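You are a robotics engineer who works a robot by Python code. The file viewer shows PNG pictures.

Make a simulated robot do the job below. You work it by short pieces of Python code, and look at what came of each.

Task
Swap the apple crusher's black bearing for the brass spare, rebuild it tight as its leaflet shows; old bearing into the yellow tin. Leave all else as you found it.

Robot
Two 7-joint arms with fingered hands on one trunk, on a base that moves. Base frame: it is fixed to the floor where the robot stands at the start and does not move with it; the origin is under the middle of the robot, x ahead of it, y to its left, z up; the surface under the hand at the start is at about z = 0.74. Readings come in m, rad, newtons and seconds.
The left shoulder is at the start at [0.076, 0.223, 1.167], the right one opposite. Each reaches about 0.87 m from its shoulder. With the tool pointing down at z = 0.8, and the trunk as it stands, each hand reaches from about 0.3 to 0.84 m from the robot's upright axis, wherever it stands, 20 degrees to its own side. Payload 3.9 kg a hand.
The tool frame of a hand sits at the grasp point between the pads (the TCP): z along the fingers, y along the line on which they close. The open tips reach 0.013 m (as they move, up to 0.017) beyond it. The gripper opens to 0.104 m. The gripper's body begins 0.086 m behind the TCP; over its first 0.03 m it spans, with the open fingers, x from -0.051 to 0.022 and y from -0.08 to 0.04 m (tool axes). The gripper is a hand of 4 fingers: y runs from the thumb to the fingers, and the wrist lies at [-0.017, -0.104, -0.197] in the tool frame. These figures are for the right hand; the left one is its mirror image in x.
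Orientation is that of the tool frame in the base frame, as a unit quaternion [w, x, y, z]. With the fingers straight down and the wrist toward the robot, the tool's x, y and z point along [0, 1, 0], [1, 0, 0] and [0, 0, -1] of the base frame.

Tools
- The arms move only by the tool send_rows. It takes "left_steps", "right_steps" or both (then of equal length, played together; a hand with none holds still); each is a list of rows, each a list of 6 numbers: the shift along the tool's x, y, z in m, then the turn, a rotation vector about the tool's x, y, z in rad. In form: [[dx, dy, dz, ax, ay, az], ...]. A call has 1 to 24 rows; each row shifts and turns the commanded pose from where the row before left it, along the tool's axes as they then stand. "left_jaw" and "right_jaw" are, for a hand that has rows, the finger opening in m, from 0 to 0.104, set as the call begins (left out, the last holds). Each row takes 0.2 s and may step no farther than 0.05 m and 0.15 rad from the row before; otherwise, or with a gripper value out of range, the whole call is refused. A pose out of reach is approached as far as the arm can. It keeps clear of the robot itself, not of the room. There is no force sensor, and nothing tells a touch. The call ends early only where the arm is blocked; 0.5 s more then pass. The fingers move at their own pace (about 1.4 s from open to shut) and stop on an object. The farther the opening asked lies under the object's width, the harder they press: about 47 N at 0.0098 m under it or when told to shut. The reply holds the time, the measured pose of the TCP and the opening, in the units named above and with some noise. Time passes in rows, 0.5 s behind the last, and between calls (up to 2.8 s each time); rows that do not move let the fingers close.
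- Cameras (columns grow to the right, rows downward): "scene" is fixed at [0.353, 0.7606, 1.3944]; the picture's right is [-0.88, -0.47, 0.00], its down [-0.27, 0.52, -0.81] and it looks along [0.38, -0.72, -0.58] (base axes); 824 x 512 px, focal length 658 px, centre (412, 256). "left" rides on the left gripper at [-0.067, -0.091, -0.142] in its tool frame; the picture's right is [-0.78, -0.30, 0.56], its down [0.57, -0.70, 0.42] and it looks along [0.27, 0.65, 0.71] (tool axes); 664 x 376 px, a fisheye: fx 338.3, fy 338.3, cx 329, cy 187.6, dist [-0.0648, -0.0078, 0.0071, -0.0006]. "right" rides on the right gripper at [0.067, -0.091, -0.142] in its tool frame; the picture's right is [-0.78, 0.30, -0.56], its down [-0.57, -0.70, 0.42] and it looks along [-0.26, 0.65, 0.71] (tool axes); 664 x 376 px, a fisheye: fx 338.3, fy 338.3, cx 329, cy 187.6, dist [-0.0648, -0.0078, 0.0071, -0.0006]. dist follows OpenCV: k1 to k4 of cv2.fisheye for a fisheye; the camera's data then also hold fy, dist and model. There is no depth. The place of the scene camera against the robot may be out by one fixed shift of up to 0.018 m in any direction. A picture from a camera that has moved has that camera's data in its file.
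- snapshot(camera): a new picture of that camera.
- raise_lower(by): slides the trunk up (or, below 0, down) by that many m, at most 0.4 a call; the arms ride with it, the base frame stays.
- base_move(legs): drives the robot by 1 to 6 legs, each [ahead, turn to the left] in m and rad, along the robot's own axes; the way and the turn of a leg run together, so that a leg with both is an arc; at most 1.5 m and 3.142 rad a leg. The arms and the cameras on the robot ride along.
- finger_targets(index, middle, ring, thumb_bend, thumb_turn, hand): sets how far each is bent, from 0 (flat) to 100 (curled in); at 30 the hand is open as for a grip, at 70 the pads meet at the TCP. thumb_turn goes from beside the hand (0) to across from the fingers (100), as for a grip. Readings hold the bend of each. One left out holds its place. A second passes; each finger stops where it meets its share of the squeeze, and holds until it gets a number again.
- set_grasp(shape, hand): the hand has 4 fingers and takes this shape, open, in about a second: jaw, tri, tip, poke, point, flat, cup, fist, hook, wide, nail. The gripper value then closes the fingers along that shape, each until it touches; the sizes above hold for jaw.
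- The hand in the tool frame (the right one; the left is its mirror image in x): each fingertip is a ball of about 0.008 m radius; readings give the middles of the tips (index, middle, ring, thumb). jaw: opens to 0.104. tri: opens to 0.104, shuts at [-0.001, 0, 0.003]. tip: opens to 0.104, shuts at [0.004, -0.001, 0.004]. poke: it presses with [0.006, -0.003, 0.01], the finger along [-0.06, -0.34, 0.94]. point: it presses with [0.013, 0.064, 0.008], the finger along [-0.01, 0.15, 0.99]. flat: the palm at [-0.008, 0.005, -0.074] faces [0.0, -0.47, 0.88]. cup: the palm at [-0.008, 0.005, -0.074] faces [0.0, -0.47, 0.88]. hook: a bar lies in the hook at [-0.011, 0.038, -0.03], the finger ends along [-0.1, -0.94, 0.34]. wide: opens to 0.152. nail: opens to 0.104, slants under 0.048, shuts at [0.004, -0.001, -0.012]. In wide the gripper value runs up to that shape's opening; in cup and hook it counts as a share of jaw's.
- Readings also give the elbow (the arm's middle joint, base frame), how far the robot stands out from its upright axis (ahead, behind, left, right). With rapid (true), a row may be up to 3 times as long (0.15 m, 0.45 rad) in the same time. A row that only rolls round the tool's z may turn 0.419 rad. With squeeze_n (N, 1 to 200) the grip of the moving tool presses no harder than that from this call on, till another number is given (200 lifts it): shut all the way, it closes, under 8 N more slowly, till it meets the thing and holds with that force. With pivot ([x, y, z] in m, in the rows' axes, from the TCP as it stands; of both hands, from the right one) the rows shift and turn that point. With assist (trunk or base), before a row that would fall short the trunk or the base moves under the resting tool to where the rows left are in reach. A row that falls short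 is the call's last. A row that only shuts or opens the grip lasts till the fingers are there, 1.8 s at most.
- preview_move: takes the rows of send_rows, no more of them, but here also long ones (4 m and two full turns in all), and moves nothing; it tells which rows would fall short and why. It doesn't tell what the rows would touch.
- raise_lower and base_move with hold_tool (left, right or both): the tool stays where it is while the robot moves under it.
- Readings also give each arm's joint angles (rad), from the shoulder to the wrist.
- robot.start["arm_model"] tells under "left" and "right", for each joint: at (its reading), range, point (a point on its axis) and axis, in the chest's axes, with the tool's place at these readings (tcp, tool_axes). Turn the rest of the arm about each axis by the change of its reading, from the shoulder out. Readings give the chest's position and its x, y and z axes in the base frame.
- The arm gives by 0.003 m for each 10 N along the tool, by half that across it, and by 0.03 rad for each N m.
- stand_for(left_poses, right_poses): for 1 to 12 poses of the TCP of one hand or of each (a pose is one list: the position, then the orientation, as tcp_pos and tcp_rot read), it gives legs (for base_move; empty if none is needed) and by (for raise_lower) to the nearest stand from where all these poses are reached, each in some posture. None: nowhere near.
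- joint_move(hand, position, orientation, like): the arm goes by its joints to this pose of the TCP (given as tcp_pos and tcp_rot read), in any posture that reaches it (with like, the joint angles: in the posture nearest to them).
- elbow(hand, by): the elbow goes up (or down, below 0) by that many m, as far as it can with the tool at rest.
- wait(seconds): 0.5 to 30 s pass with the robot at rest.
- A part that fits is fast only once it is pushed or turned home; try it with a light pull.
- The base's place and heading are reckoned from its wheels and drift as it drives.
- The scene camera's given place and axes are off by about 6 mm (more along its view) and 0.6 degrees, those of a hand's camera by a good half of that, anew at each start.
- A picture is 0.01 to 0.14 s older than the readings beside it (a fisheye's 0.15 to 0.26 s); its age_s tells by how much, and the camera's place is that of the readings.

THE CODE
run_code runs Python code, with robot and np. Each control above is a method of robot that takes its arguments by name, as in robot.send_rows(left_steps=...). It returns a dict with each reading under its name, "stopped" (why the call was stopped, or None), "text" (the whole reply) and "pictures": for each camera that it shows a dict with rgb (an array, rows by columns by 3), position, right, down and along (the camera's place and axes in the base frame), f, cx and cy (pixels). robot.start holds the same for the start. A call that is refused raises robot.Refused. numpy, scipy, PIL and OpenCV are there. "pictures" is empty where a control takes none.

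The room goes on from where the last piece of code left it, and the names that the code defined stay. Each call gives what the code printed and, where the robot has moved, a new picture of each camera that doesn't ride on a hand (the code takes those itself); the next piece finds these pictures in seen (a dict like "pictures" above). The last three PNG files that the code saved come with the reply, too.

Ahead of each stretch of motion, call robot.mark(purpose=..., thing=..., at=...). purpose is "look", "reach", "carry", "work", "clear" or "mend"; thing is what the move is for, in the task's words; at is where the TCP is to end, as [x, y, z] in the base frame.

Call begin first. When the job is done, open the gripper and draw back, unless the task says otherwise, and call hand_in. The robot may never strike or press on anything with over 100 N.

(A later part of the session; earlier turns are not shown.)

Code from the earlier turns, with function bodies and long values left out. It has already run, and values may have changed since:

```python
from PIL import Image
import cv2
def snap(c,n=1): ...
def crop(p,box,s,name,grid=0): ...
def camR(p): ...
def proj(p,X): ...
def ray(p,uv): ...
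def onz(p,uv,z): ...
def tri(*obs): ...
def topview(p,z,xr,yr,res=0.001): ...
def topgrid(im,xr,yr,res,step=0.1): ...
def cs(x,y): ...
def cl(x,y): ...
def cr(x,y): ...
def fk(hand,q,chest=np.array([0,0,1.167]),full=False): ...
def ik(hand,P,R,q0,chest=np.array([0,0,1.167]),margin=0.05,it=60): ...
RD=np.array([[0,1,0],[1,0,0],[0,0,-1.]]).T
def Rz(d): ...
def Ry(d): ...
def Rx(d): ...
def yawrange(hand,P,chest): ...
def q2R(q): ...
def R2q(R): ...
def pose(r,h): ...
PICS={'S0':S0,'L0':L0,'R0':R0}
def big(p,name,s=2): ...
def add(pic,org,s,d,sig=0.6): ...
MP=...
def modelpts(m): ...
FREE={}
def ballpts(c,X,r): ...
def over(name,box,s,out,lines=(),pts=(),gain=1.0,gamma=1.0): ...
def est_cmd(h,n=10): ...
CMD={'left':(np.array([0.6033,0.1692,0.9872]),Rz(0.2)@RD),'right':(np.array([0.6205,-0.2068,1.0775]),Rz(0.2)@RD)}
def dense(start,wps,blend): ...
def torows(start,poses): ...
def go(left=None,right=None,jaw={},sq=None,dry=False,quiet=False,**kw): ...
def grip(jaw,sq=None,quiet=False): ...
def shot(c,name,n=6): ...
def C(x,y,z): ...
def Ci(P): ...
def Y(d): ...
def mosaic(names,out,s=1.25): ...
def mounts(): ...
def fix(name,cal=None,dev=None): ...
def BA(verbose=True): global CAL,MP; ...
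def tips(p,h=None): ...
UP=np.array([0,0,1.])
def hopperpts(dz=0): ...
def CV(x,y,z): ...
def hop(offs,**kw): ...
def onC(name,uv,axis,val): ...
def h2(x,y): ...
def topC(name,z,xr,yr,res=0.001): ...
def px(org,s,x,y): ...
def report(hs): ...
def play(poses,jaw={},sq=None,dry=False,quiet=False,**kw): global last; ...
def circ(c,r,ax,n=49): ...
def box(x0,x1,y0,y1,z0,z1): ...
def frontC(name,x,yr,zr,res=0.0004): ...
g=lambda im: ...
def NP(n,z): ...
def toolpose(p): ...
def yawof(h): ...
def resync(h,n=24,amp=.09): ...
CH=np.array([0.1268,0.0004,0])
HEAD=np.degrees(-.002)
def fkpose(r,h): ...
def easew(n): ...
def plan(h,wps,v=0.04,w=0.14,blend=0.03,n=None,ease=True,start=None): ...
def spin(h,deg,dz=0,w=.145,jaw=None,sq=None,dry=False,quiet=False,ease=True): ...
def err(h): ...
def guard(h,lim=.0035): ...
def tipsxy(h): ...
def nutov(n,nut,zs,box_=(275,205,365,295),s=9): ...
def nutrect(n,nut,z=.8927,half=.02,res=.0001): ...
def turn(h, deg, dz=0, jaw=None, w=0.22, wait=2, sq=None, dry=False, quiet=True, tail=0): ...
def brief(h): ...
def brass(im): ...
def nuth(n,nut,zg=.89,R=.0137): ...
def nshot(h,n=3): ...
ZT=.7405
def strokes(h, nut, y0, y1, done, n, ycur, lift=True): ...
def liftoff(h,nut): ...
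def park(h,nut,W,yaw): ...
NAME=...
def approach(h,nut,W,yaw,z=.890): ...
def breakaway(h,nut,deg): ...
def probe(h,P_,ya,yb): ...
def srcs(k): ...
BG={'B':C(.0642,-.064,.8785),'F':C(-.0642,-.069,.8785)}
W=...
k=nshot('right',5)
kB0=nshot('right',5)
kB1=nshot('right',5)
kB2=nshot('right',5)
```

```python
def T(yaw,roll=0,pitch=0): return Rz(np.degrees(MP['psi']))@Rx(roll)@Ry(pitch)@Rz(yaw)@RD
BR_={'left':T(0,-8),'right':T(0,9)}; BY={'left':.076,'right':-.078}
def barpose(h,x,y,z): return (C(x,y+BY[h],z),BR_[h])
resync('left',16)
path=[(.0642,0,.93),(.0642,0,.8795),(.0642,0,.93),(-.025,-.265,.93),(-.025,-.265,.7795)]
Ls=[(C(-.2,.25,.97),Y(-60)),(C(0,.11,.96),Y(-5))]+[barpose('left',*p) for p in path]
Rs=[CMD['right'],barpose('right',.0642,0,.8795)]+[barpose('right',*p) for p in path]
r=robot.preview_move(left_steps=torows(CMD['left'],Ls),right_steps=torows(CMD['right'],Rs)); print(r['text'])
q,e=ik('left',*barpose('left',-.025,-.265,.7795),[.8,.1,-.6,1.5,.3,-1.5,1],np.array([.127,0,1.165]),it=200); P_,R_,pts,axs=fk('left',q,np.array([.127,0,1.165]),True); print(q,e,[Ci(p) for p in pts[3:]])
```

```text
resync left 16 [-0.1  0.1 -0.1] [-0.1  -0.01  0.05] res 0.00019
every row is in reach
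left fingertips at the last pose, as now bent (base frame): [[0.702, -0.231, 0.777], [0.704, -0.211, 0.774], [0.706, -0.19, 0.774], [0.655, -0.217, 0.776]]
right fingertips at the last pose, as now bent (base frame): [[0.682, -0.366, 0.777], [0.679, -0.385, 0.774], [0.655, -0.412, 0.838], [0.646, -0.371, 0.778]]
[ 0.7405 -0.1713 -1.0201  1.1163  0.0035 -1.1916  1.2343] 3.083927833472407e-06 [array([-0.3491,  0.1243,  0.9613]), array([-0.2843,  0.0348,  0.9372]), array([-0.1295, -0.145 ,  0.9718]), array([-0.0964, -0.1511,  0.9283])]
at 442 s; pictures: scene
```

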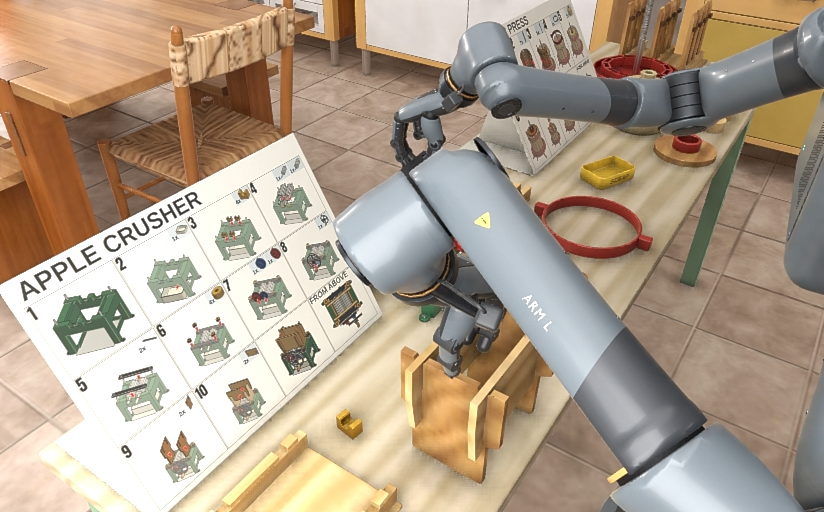

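```python
robot.mark(purpose='mend',thing='rear bar of the apple crusher',at=list(BG['B']))
play({'right':[(BG['B']+d*UP,Y(0)) for d in(.011,.006,.002,0.0005)]},quiet=True); brief('right')
robot.mark(purpose='reach',thing='rear bar of the apple crusher',at=list(barpose('left',.0642,0,.8795)[0]))
last=robot.set_grasp(shape='tri',hand='left'); resync('left',12)
pl=plan('left',[(C(-.2,.26,.965),Y(-70)),(C(-.02,.11,.955),T(-8,-6)),barpose('left',.0642,0,.925),barpose('left',.0642,0,.91)],blend=.04)
n=len(pl); c=CMD['right']; pr=[c]*3+plan('right',[barpose('right',.0642,0,.8805)],n=5); pr+=[pr[-1]]*(n-len(pr))
assert play({'left':pl,'right':pr},dry=True)
play({'left':pl,'right':pr},jaw={'left':.038,'right':.038}); print(last['left_elbow'],last['right_elbow']); resync('left',12); resync('right',12)
kl=nshot('left',5); kr=nshot('right',5); print(kl,kr)
Image.fromarray(np.hstack([over(n,b,2,None,box(.052,.076,-.0995,.0995,.868,.878),pts=[NP(n_,MP['sz']) for n_ in NAME],gamma=.7) for n,b in((kl,(250,0,640,376)),(kr,(30,0,420,376)))])).save('a.png')
```

```text
right t 443.6 yaw 0 z 0.8790 err [ 0.3 -0.5  1. ] dyaw 0.20 open 0.017 [[7.8, 17.1, 3.7], [-11.3, 16.8, 3.9], [0.2, -17.2, 1.8]]
resync left 12 [-0.   0.4  0.8] [ 0.11 -0.    0.01] res 0.00011
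15 rows: ok
left t 448.2 C [0.0642 0.076  0.91  ] err [-1.8 -0.6  0.9] fk [-1.6 -1.2  1.8] deg [-0.28  0.1   0.01] [-0.31 -0.06 -0.02] open 0.0369 [56.0, 55.0, 95.0, 56.0, 100.0] q [0.824, 0.508, -0.761, 1.62, 0.546, -1.292, 0.911] cz 1.1668
right t 448.2 C [ 0.0642 -0.078   0.8805] err [-0.2 -1.8  0.2] fk [ 0.2 -0.9  0.9] deg [-0.22  0.15 -0.06] [-0.27  0.1   0.19] open 0.0379 [56.0, 55.0, 95.0, 55.0, 100.0] q [0.613, 0.56, -0.627, 1.723, 0.407, -1.33, 0.965] cz 1.1668
[0.4368, 0.3116, 1.0135] [0.3884, -0.3427, 0.9803]
resync left 12 [-0.5 -0.3  0. ] [-0.08 -0.02 -0.11] res 0.00012
resync right 12 [-0.2 -0.2  0.4] [ 0.06  0.02 -0.  ] res 9e-05
L84 R85
at 448 s; pictures: scene, a.png
```

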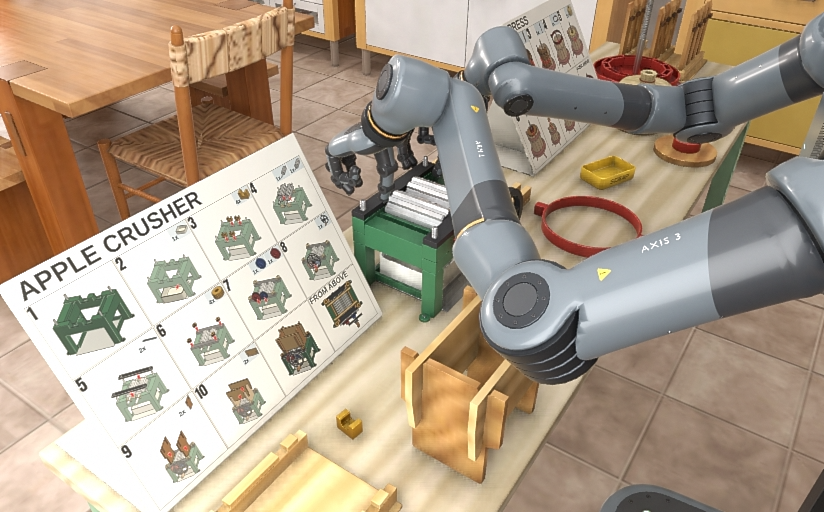

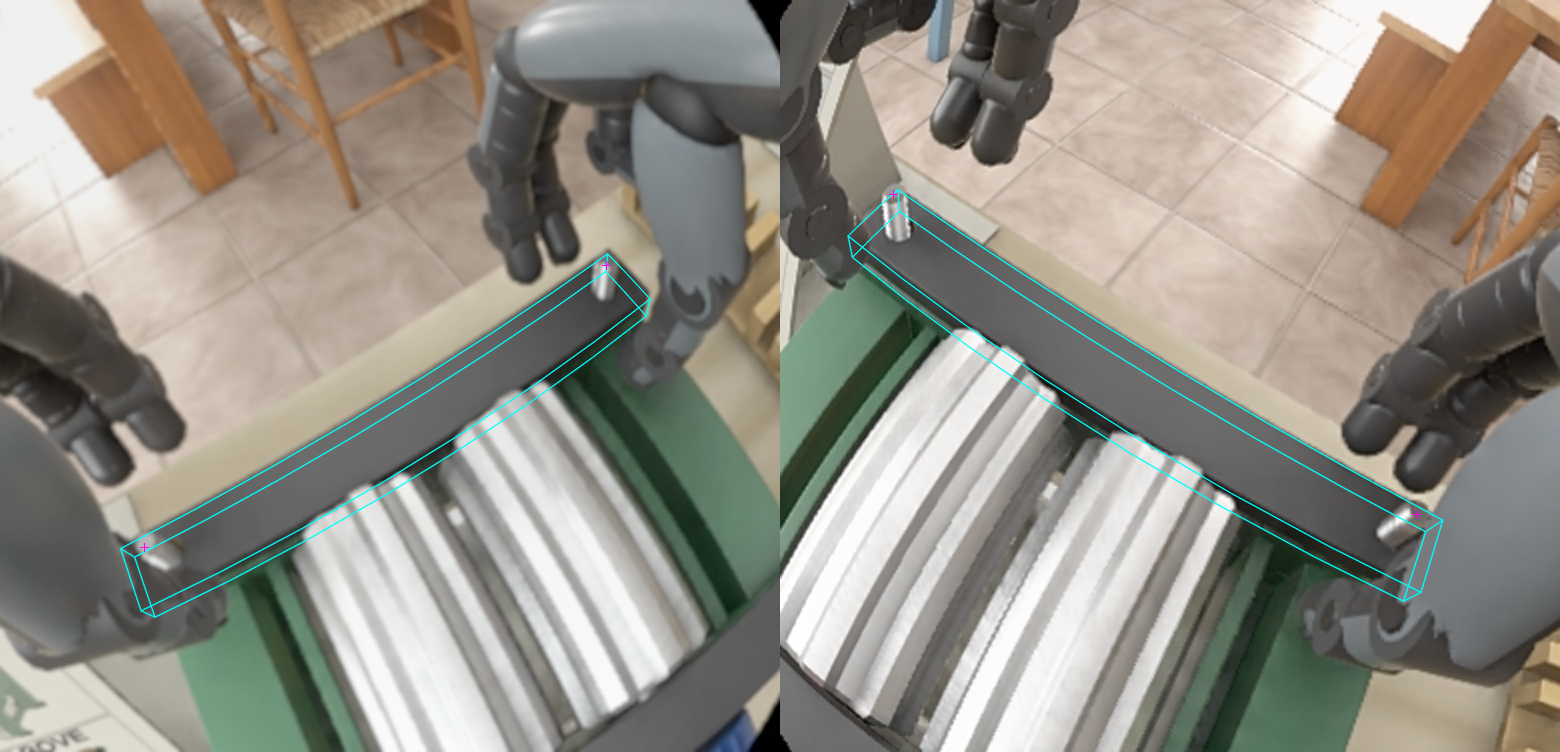

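```python
def barplay(pts,**kw): return play({h:[barpose(h,*p) for p in pts] for h in('left','right')},**kw)
def bargo(pts,**kw): return go([barpose('left',*p) for p in pts],[barpose('right',*p) for p in pts],**kw)
play({'left':[barpose('left',.0642,0,z) for z in(.902,.891,.883,.8795,.8795)],'right':[barpose('right',.0642,0,.8795)]*5},quiet=True); guard('left'); guard('right')
grip({'left':.014,'right':.014},quiet=True); brief('left'); brief('right'); guard('left'); guard('right'); BARREF={'B':(nshot('left',5),nshot('right',5))}
robot.mark(purpose='carry',thing='rear bar of the apple crusher',at=list(barpose('right',-.025,-.265,.7795)[0]))
barplay([(.0642,0,z) for z in(.881,.884,.888,.893,.899,.905,.910,.912,.912)],quiet=True); brief('left'); brief('right')
kl=nshot('left',5); kr=nshot('right',5); print(kl,kr); BARUP={'B':(kl,kr)}
Image.fromarray(np.hstack([over(n,b,2,None,box(.052,.076,-.0995,.0995,.868+.0325,.878+.0325),gamma=.7) for n,b in((kl,(250,0,640,376)),(kr,(30,0,420,376)))])).save('a.png')
```

```text
left t 451.4 yaw 0 z 0.8795 err [-0.7  0.4 -0.3] dyaw -0.06 open 0.0181 [[-8.0, 17.5, 3.7], [11.7, 18.2, 3.5], [-0.6, -16.4, 1.8]]
right t 451.4 yaw 0 z 0.8795 err [-0.7 -0.9 -0.6] dyaw 0.14 open 0.0203 [[7.3, 17.8, 3.3], [-11.2, 17.8, 4.0], [0.3, -17.1, 2.1]]
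left t 453.3 yaw 0 z 0.9120 err [0.9 0.2 1.7] dyaw 0.04 open 0.0185 [[-8.0, 17.5, 3.7], [11.7, 18.2, 3.5], [-0.1, -17.3, 3.0]]
right t 453.3 yaw 0 z 0.9120 err [ 0.4 -0.2  1. ] dyaw 0.20 open 0.0197 [[7.5, 16.7, 3.3], [-11.0, 17.0, 2.6], [0.3, -17.1, 2.1]]
L88 R89
at 453 s; pictures: scene, a.png
```

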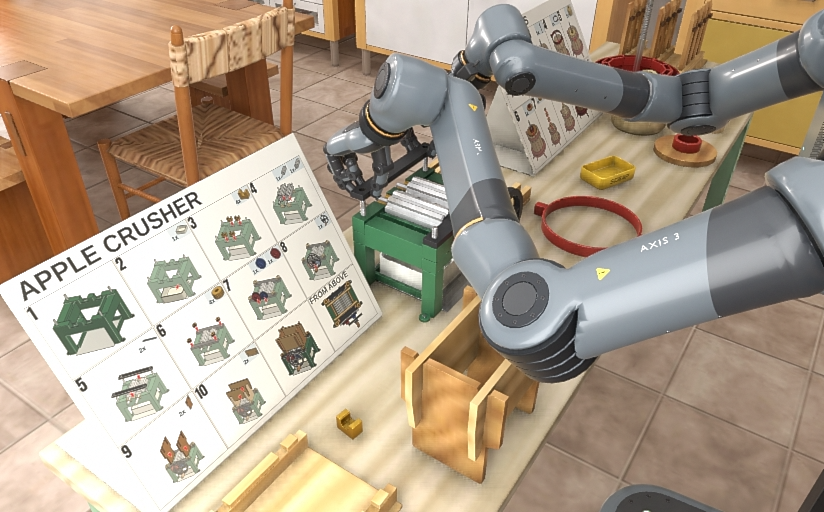

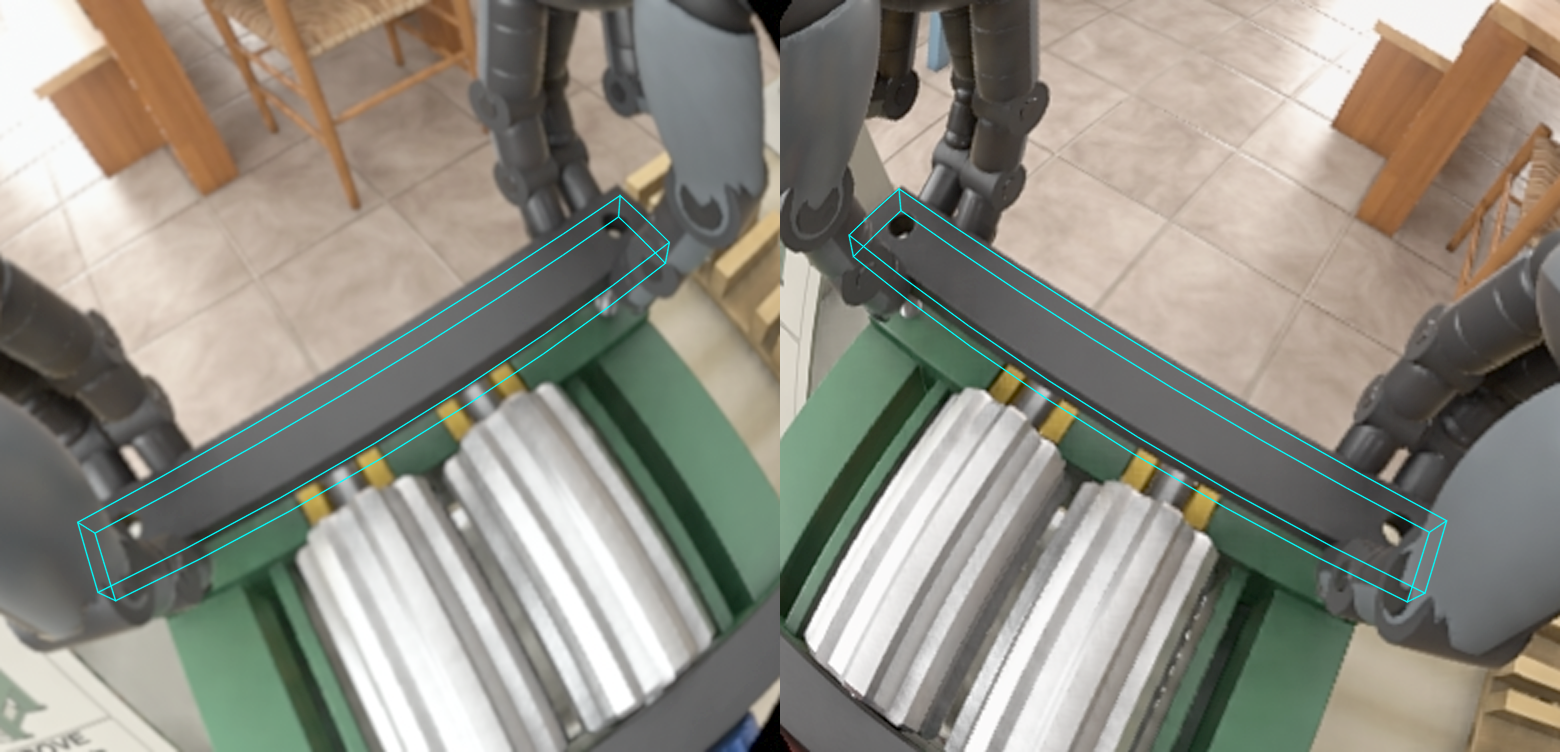

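```python
RK=(-.025,-.265)
bargo([(.0642,0,.935),(RK[0],RK[1],.93),(RK[0],RK[1],.86)],blend=.04,v=.035)
def armC(h): 
    P_,R_,pts,axs=fk(h,last[h+'_joint angles'],np.array([0,0,last['chest position'][2]]),True); return [Ci(Rz(HEAD)@p+CH).round(3) for p in pts[3:]]
print(armC('left')); resync('left',12); resync('right',12)
kl=nshot('left',4); kr=nshot('right',4); print(kl,kr)
Image.fromarray(np.hstack([over(n,b,2,None,box(RK[0]-.012,RK[0]+.012,RK[1]-.0995,RK[1]+.0995,.768,.768),gamma=.7) for n,b in((kl,(250,0,640,376)),(kr,(30,0,420,376)))])).save('a.png')
```

```text
left t 456.2 C [-0.025 -0.189  0.86 ] err [ 0.8 -0.1 -2. ] fk [ 1.3 -0.3 -0.1] deg [ 0.05  0.23 -0.17] [-0.06  0.09 -0.14] open 0.0185 [63.0, 63.0, 100.0, 63.0, 100.0] q [1.052, 0.042, -1.211, 1.353, 0.38, -1.326, 1.438] cz 1.167
right t 456.2 C [-0.025 -0.343  0.86 ] err [ 0.8 -1.1  0.5] fk [ 0.6 -1.4  1.2] deg [-0.3   0.21  0.19] [-0.23  0.07  0.23] open 0.0197 [64.0, 63.0, 100.0, 62.0, 100.0] q [-0.047, 0.906, -0.026, 2.028, 0.759, -1.148, 0.531] cz 1.167
[array([-0.285,  0.167,  1.027]), array([-0.234,  0.067,  1.013]), array([-0.128, -0.145,  1.052]), array([-0.095, -0.151,  1.009])]
resync left 12 [ 0.1 -0.2 -0.6] [ 0.05 -0.02  0.13] res 0.00018
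resync right 12 [-0.2  0.1 -0.1] [0.02 0.03 0.04] res 0.00013
L90 R91
at 456 s; pictures: scene, a.png
```

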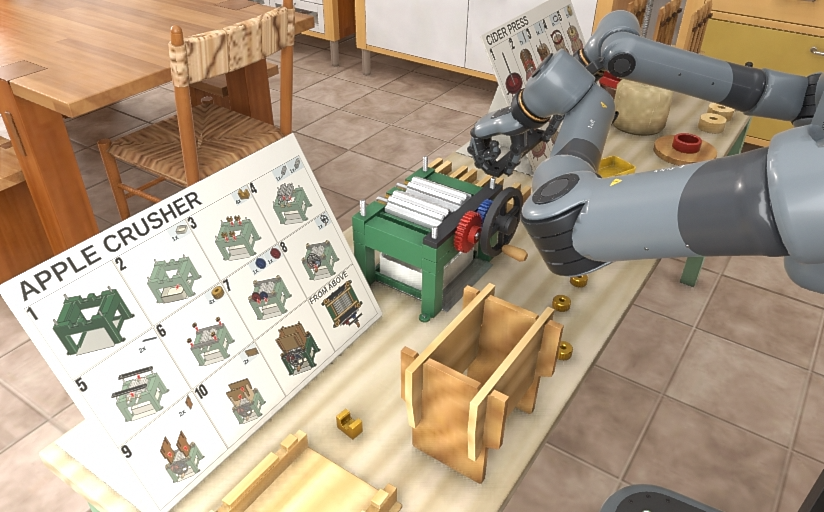

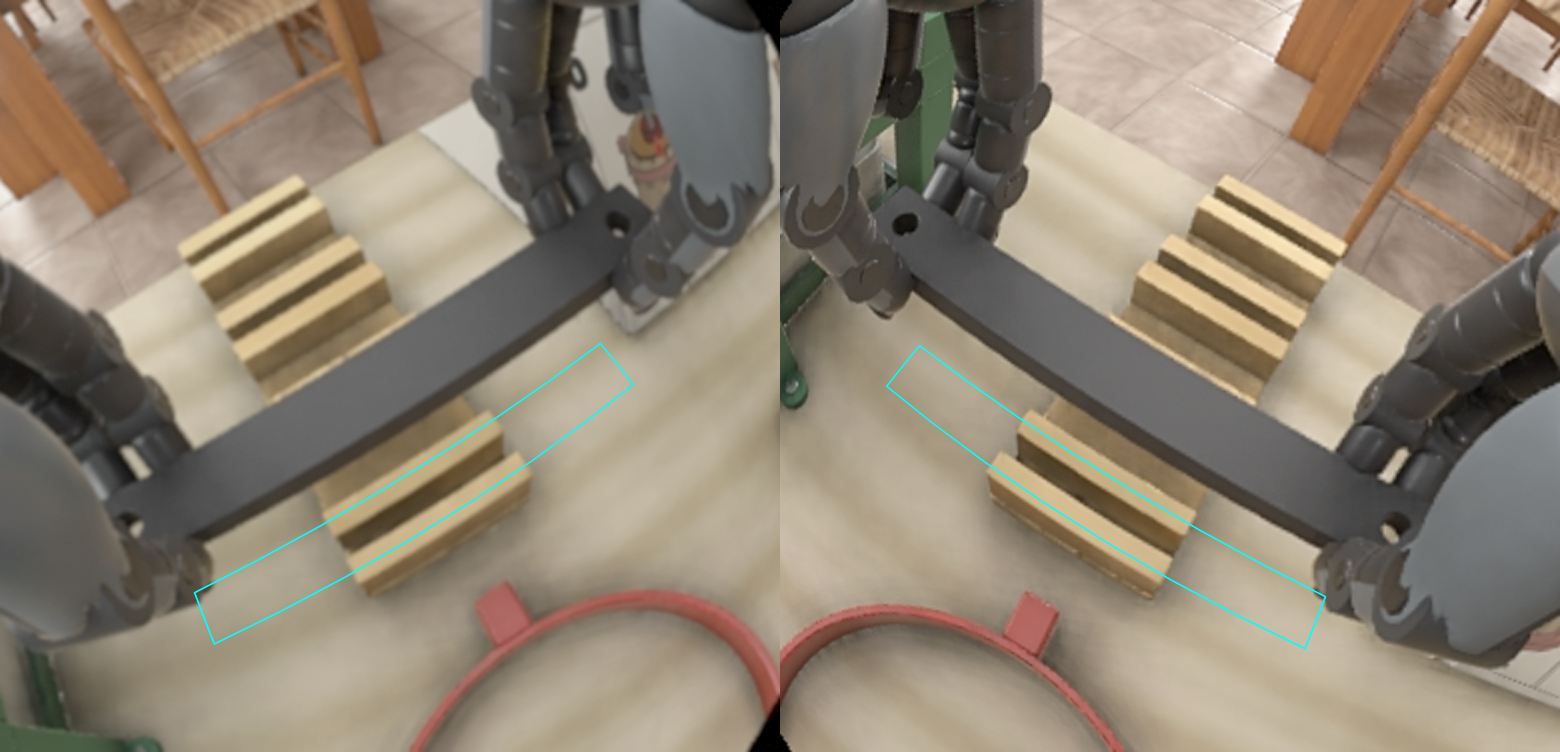

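```python
barplay([(RK[0],RK[1],z) for z in(.85,.83,.81,.794,.785,.781,.779,.779)],quiet=True); brief('left'); brief('right'); print(armC('left')[0]); guard('left',.004); guard('right',.004)
robot.mark(purpose='clear',thing='rear bar of the apple crusher',at=list(barpose('right',*RK,.83)[0]))
grip({'left':.038,'right':.038},quiet=True); kl=nshot('left',4); kr=nshot('right',4); print(kl,kr); BARRACK={'B':(kl,kr)}
Image.fromarray(np.hstack([over(n,b,1.6,None,box(RK[0]-.012,RK[0]+.012,RK[1]-.0995,RK[1]+.0995,.778,.778),gamma=.7) for n,b in((kl,(250,40,640,340)),(kr,(30,40,420,340)))])).save('a.png')
```

```text
left t 458.2 yaw 0 z 0.7790 err [ 0.8 -0.   1.2] dyaw 0.03 open 0.0185 [[-8.0, 17.5, 3.7], [10.9, 16.9, 4.3], [-0.1, -17.3, 3.0]]
right t 458.2 yaw 0 z 0.7790 err [1.2 0.5 0.5] dyaw 0.21 open 0.0197 [[7.5, 16.7, 3.3], [-11.0, 17.0, 2.6], [-0.2, -17.1, 2.0]]
[-0.303  0.156  1.003]
L92 R93
at 460 s; pictures: scene, a.png
```

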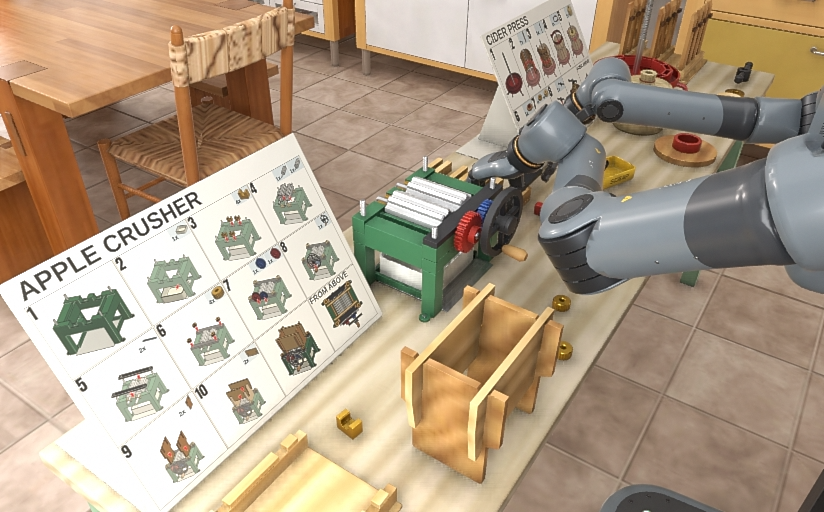

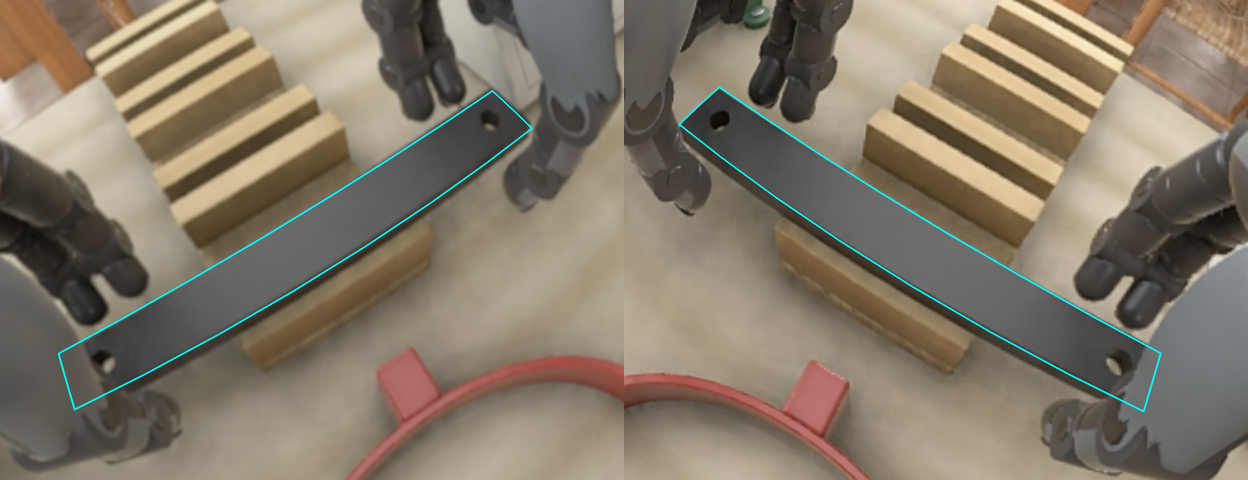

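```python
robot.mark(purpose='reach',thing='front bar of the apple crusher',at=list(barpose('right',-.0642,0,.8795)[0]))
pts=[(RK[0],RK[1],.935),(-.06,0,.94),(-.0642,0,.915)]
assert bargo(pts,dry=True)
bargo(pts,blend=.04,v=.04,quiet=True); resync('left',12); resync('right',12)
barplay([(-.0642,0,z) for z in(.908,.897,.887,.881,.8795,.8795)],quiet=True); brief('left'); brief('right'); guard('left',.003); guard('right',.003)
grip({'left':.014,'right':.014},quiet=True); brief('left'); brief('right'); guard('left'); guard('right'); BARREF['F']=(nshot('left',5),nshot('right',5))
robot.mark(purpose='carry',thing='front bar of the apple crusher',at=list(barpose('right',*RK,.7895)[0]))
barplay([(-.0642,0,z) for z in(.881,.884,.888,.893,.899,.905,.910,.912,.912)],quiet=True); brief('left'); brief('right')
kl=nshot('left',5); kr=nshot('right',5); print(kl,kr); BARUP['F']=(kl,kr)
Image.fromarray(np.hstack([over(n,b,2,None,box(-.076,-.052,-.0995,.0995,.868+.0325,.878+.0325),gamma=.7) for n,b in((kl,(250,0,640,376)),(kr,(30,0,420,376)))])).save('a.png')
```

```text
13 rows: ok
resync left 12 [ 0.4  0.5 -0.3] [ 0.01  0.06 -0.1 ] res 0.00019
resync right 12 [ 0.4  0.  -0.4] [-0.04  0.01 -0.01] res 0.0001
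left t 464.2 yaw 0 z 0.8795 err [ 0.4 -0.2  2. ] dyaw -0.03 open 0.0373 [[-9.1, 27.0, 3.9], [10.6, 26.5, 3.2], [-0.6, -27.9, 2.7]]
right t 464.2 yaw 0 z 0.8795 err [0.4 0.9 1.1] dyaw 0.31 open 0.0396 [[8.5, 25.8, 3.1], [-10.5, 26.9, 4.1], [0.3, -28.3, 1.8]]
left t 465.5 yaw 0 z 0.8795 err [ 0.1 -0.3  2. ] dyaw -0.05 open 0.0207 [[-7.9, 16.6, 3.0], [10.1, 16.6, 3.2], [0.6, -17.3, 2.0]]
right t 465.5 yaw 0 z 0.8795 err [0.4 0.3 0.8] dyaw 0.17 open 0.0177 [[8.7, 18.3, 2.8], [-11.3, 18.4, 2.5], [-1.2, -16.6, 1.4]]
left t 467.8 yaw 0 z 0.9120 err [ 0.2 -0.2  1.8] dyaw -0.04 open 0.0204 [[-7.9, 16.6, 3.0], [10.1, 16.6, 3.2], [0.6, -17.3, 2.0]]
right t 467.8 yaw 0 z 0.9120 err [0.5 0.3 0.7] dyaw 0.19 open 0.0189 [[7.4, 16.9, 2.4], [-11.0, 17.0, 4.0], [-0.4, -16.6, 2.0]]
L96 R97
at 468 s; pictures: scene, a.png
```

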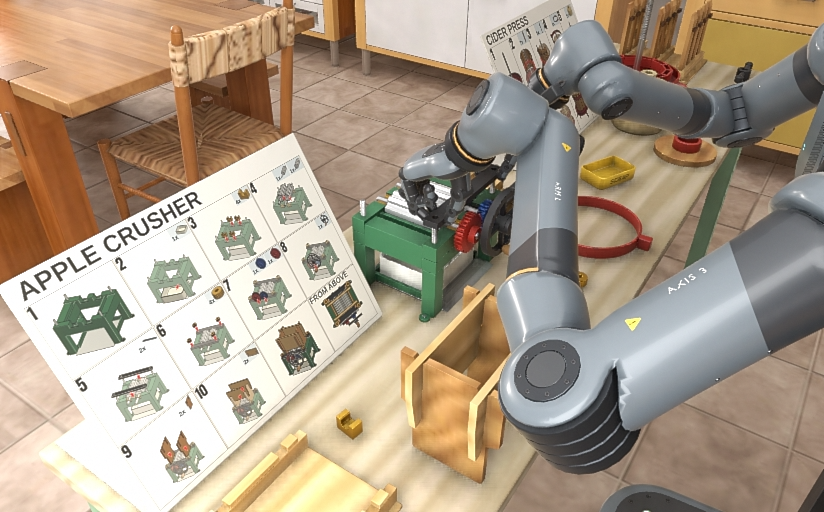

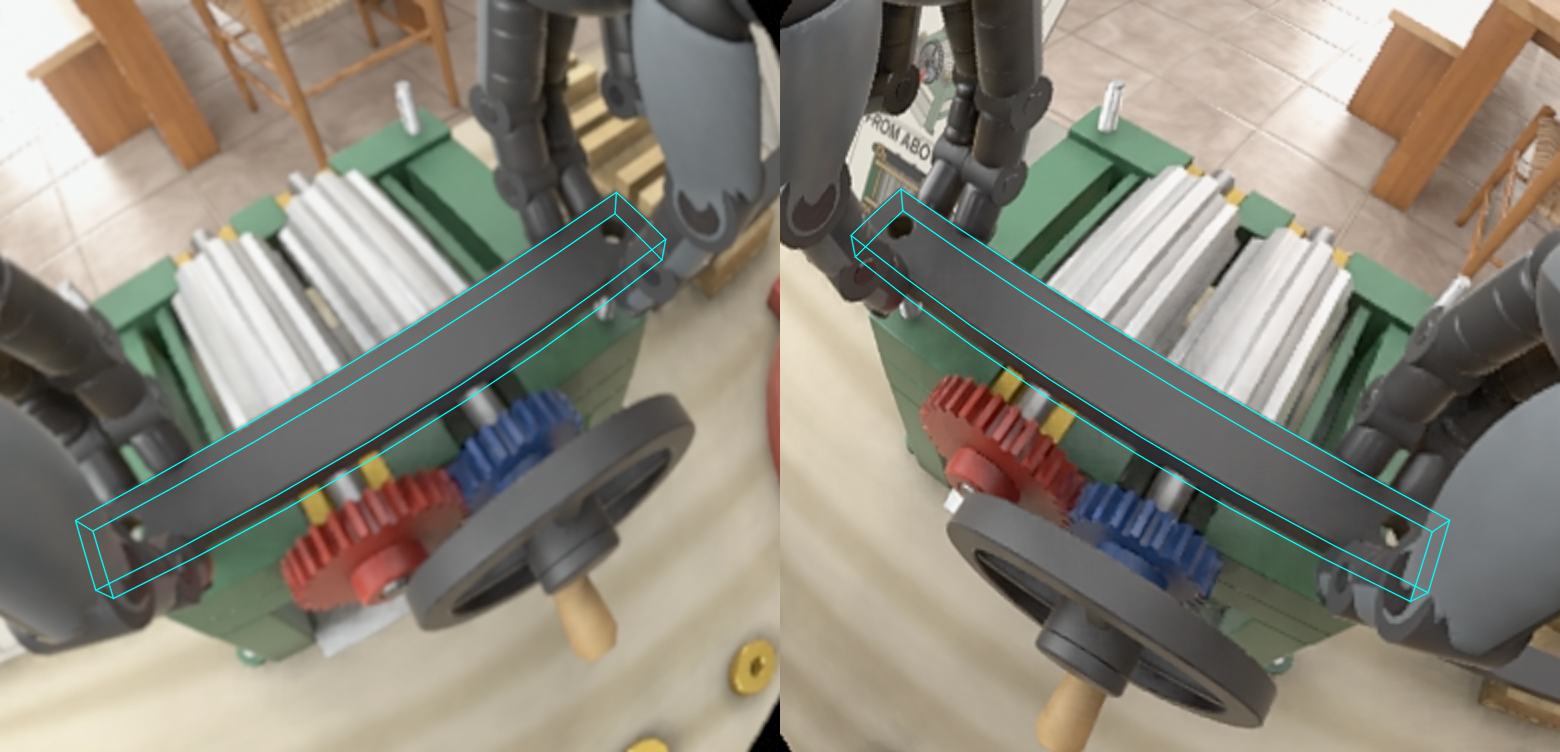

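```python
pts=[(-.0642,0,.945),(RK[0],RK[1],.94),(RK[0],RK[1],.83)]
assert bargo(pts,dry=True)
bargo(pts,blend=.04,v=.035,quiet=True); resync('left',12); resync('right',12); print(armC('left')[0])
barplay([(RK[0],RK[1],z) for z in(.82,.806,.796,.792,.790,.790)],quiet=True); brief('left'); brief('right'); guard('left',.004); guard('right',.004)
robot.mark(purpose='clear',thing='front bar of the apple crusher',at=list(barpose('right',*RK,.84)[0]))
grip({'left':.038,'right':.038},quiet=True); kl=nshot('left',4); kr=nshot('right',4); print(kl,kr); BARRACK['F']=(kl,kr)
Image.fromarray(np.hstack([over(n,b,1.6,None,box(RK[0]-.012,RK[0]+.012,RK[1]-.0995,RK[1]+.0995,.788,.788),gamma=.7) for n,b in((kl,(250,40,640,340)),(kr,(30,40,420,340)))])).save('a.png')
shot('scene','S100',8)
over('S100',(345,145,535,275),7,'b.png',gamma=.65)
over('R97',(120,160,330,290),7,'c.png',gamma=.5);
```

```text
12 rows: ok
resync left 12 [ 0.4 -0.4  1. ] [-0.04 -0.05  0.14] res 0.00011
resync right 12 [-0.7  0.1 -0.1] [ 0.04  0.01 -0.08] res 0.00015
[-0.291  0.163  1.018]
left t 472.3 yaw 0 z 0.7900 err [-0.1 -0.4  1.5] dyaw 0.02 open 0.0201 [[-7.9, 16.6, 3.0], [10.1, 16.6, 3.2], [0.5, -17.3, 2.0]]
right t 472.3 yaw 0 z 0.7900 err [-0.  -1.   0.2] dyaw 0.15 open 0.0189 [[7.4, 16.9, 2.4], [-10.9, 17.1, 2.0], [-0.3, -18.1, 2.0]]
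L98 R99
at 474 s; pictures: scene, a.png, b.png, c.png
```

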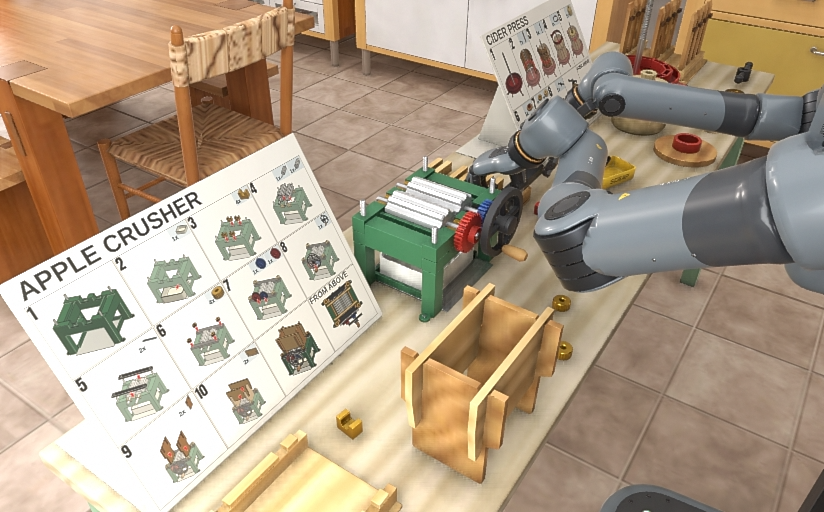

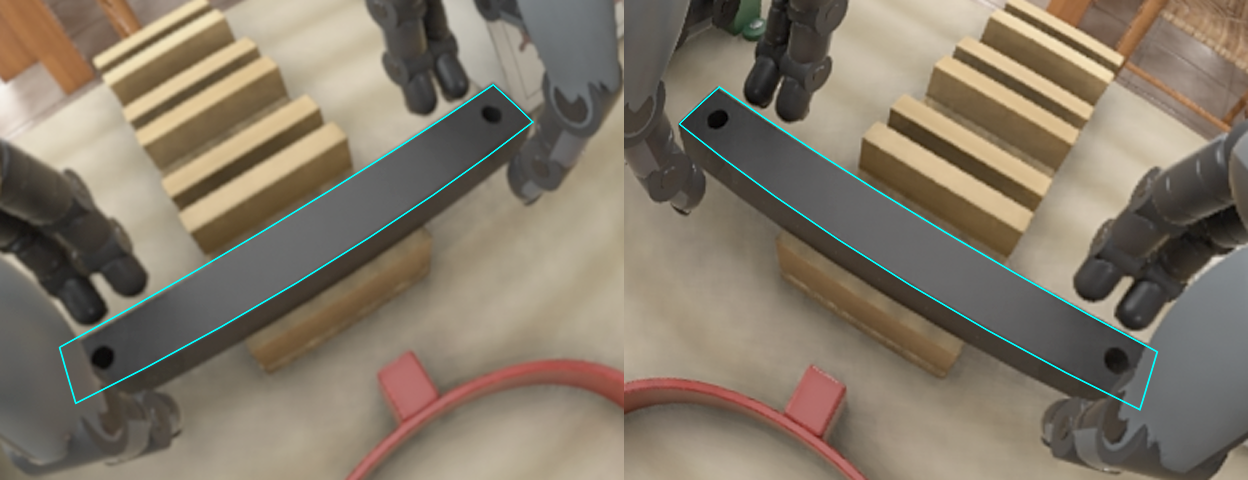

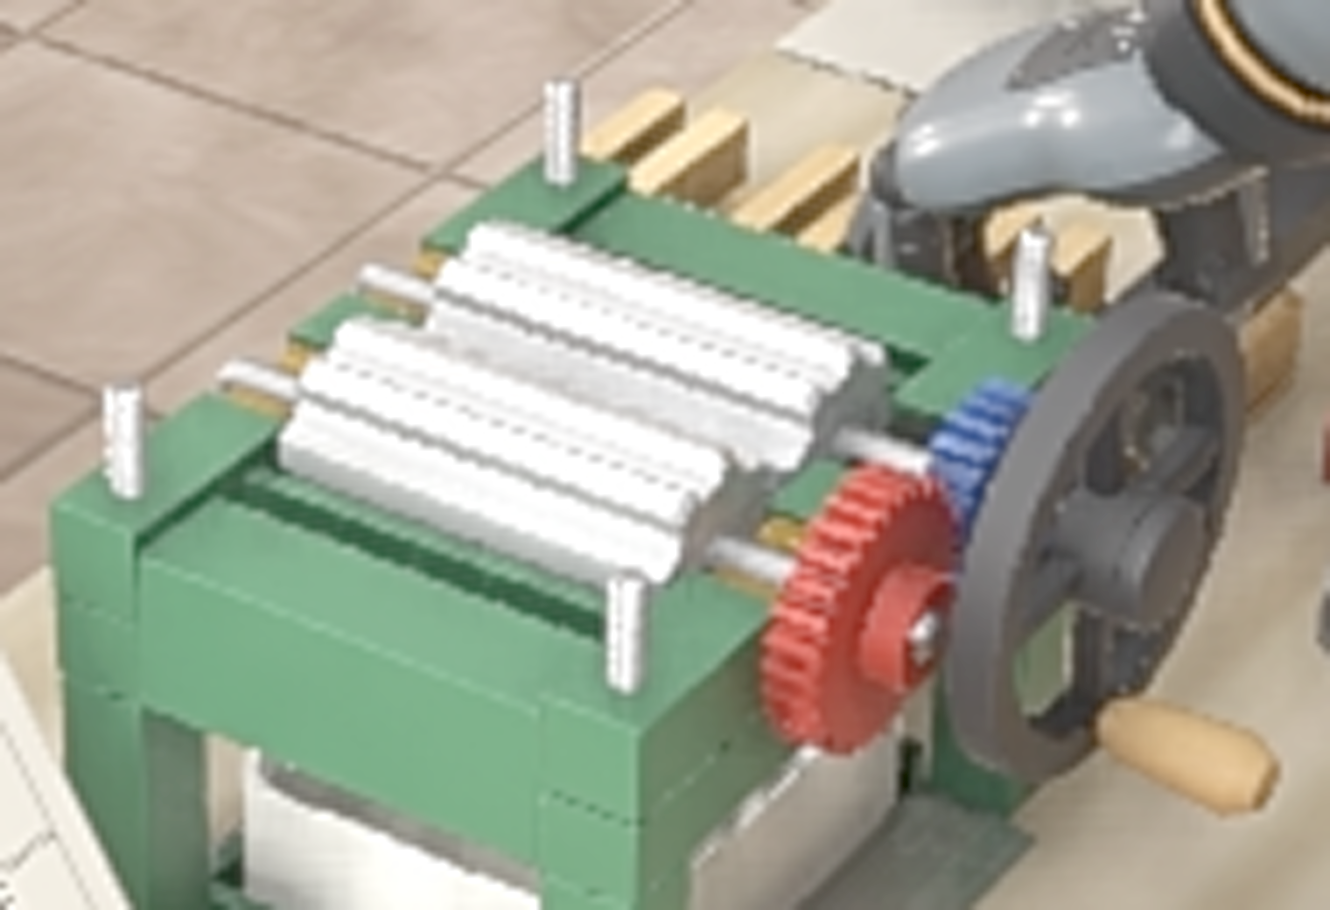

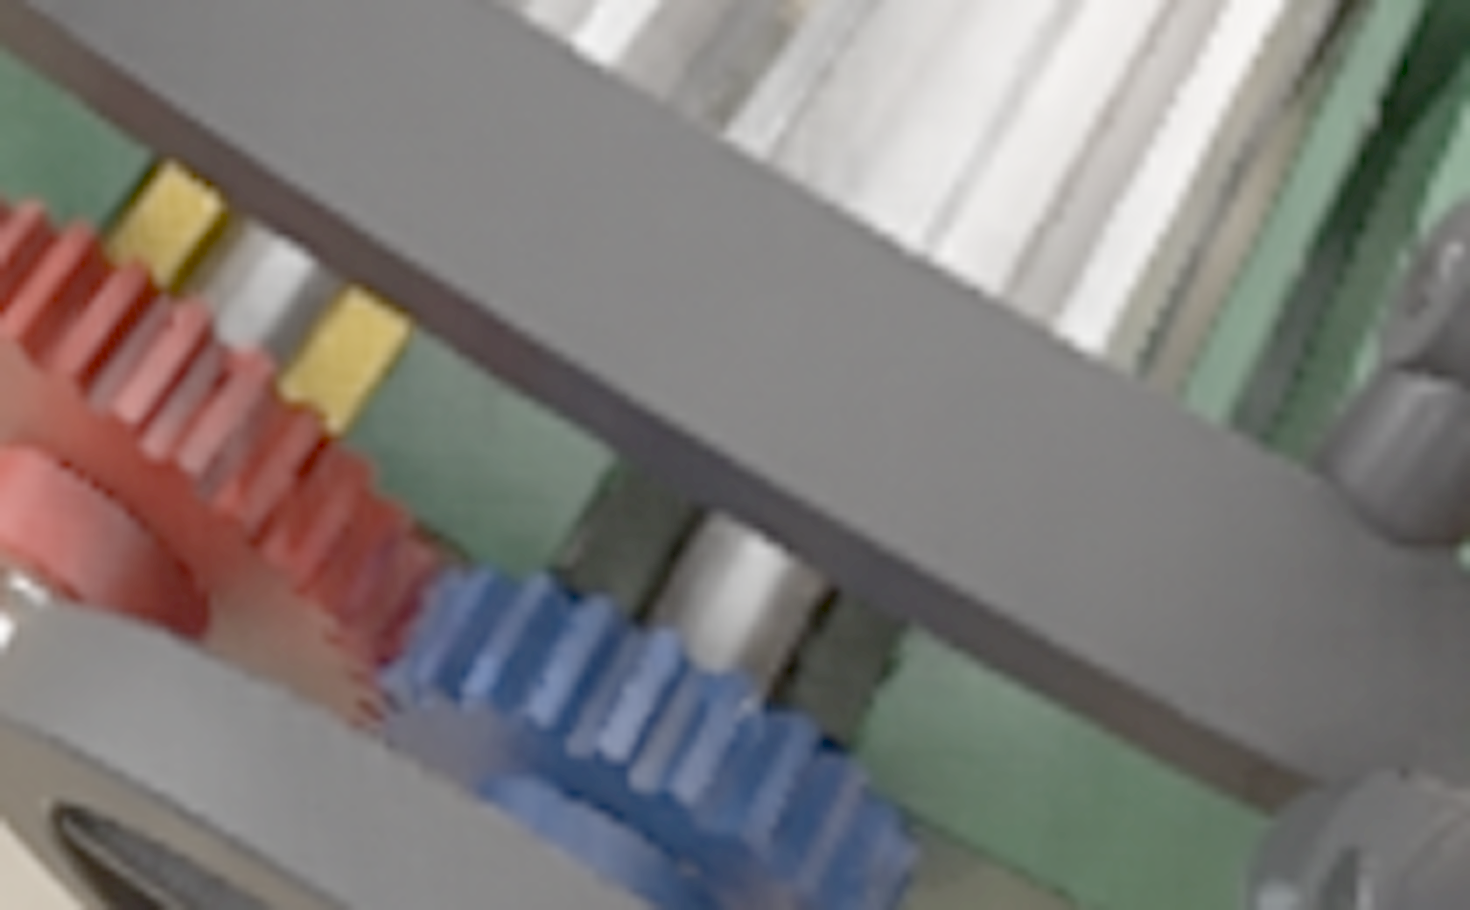

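```python
sp=lambda x,y:px((210,395),6,x,y)
B=[onC('S0',sp(*p),2,ZT) for p in((763,188),(858,268),(917,217))]; print(np.array(B),np.linalg.norm(B[1]-B[0]),np.linalg.norm(B[2]-B[1]))
for z in(.756,.759,.762):
    Tp=[onC('S0',sp(*p),2,z) for p in((758,128),(852,203),(912,156),(818,83))]; print(z,np.array(Tp)[:,:2].round(4).tolist())
print(tri((fix('S0'),sp(912,156)),(fix('R2'),px((95,45),5,117,52))))
xr=(-.135,.09);yr=(-.1,.1)
a=topgrid(g(topC('R89',.866,(.03,.09),(-.06,.06),.00015)),(.03,.09),(-.06,.06),.00015,.01)
b=topgrid(g(topC('R97',.866,(-.1,-.04),(-.06,.06),.00015)),(-.1,-.04),(-.06,.06),.00015,.01)
c=topgrid(g(topC('L96',.866,(-.1,-.04),(-.06,.06),.00015)),(-.1,-.04),(-.06,.06),.00015,.01)
Image.fromarray(np.vstack([a[:400,:800],b[:400,:800],c[:400,:800]])).save('a.png')
over('R46',(200,300,330,376),8,'b.png',gamma=.6);
```

```text
[[-0.0862  0.3422  0.7405]
 [-0.1156  0.3472  0.7405]
 [-0.1176  0.3299  0.7405]] 0.029787292412625104 0.017443325916605953
0.756 [[-0.0843, 0.34], [-0.1127, 0.3444], [-0.1153, 0.3277], [-0.087, 0.3234]]
0.759 [[-0.0861, 0.3419], [-0.1143, 0.3463], [-0.1169, 0.3297], [-0.0887, 0.3254]]
0.762 [[-0.0879, 0.3438], [-0.116, 0.3482], [-0.1186, 0.3317], [-0.0905, 0.3274]]
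(array([0.639 , 0.3076, 0.7613]), [[-0.1, -0.0], [-0.0, 0.0]])
at 474 s; pictures: a.png, b.png
```

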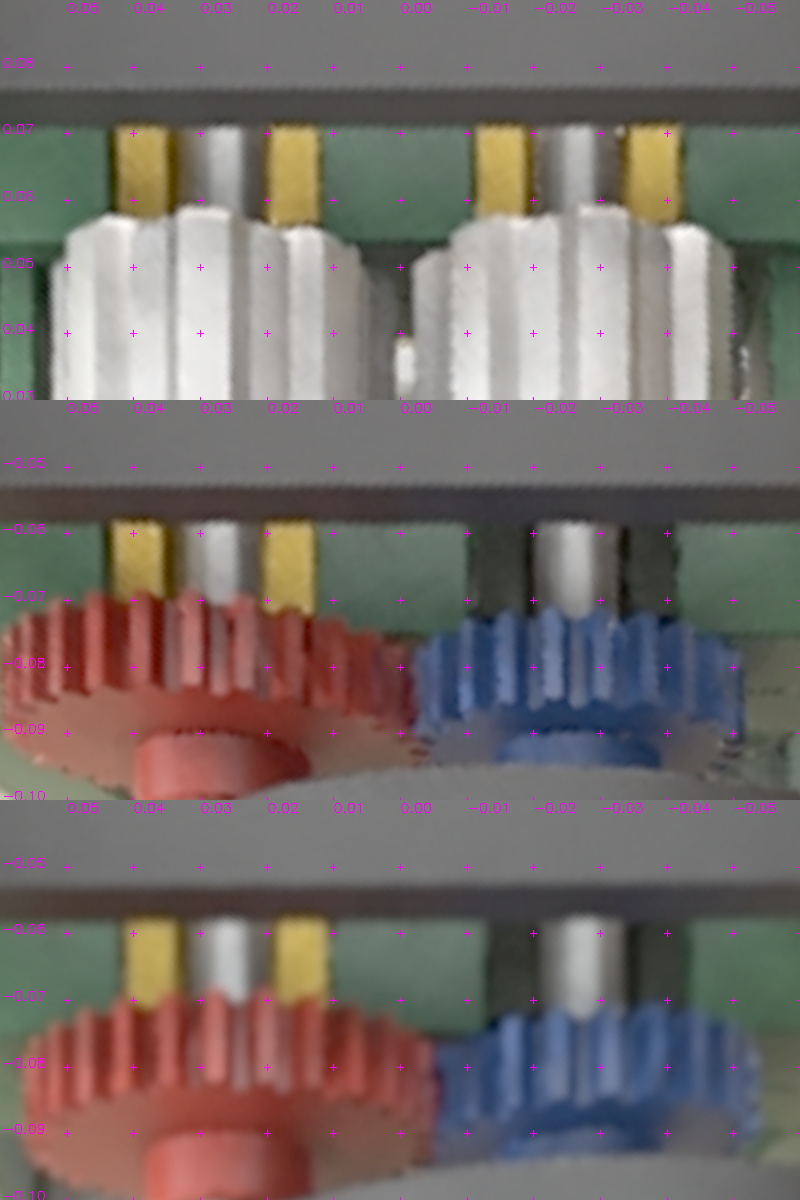

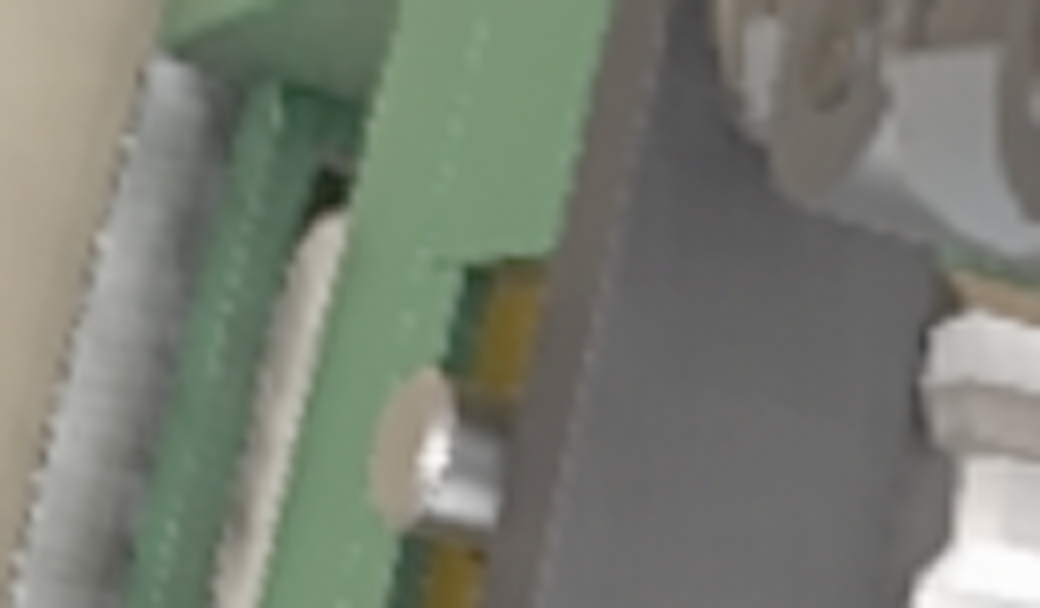

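```python
PATCH=[]
def patches(items,out,r=12,s=9,cols=7):
    global PATCH
    PATCH=[];ims=[]; pts=modelpts(MP); pts.update(FREE)
    for n,k in items:
        uv=proj(fix(n),pts[k]); x0,y0=int(round(uv[0]))-r,int(round(uv[1]))-r
        a=np.pad(PICS[n]['rgb'],((r*2,r*2),(r*2,r*2),(0,0)))[y0+2*r:y0+4*r,x0+2*r:x0+4*r]
        im=np.ascontiguousarray(cv2.resize(a,None,fx=s,fy=s,interpolation=cv2.INTER_CUBIC))
        c=((uv-[x0,y0]+.5)*s).astype(int); cv2.drawMarker(im,(int(c[0]),int(c[1])),(255,0,255),cv2.MARKER_CROSS,7,1)
        cv2.putText(im,n+' '+k,(2,12),0,.42,(255,0,0),1); ims.append(im); PATCH.append((n,k,x0,y0))
    while len(ims)%cols: ims.append(np.zeros_like(ims[0]))
    Image.fromarray(np.vstack([np.hstack(ims[i:i+cols]) for i in range(0,len(ims),cols)])).save(out)
print(BARREF)
it=[('L84','studBL'),('L84','studBR'),('R85','studBL'),('R85','studBR'),('L86','studBL'),('L86','studBR'),('R87','studBL'),('R87','studBR'),
    ('L94','studFL'),('L94','studFR'),('L94','studBR'),('R95','studFL'),('R95','studFR'),('R95','studBL'),('L96','studBR'),('L96','footFL'),('R97','studBL'),('R97','footFR'),('R80','studBL'),('R91','footFR'),('R67','footBL')]
patches(it,'a.png')
```

```text
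{'B': ('L86', 'R87'), 'F': ('L94', 'R95')}
at 474 s; pictures: a.png
```

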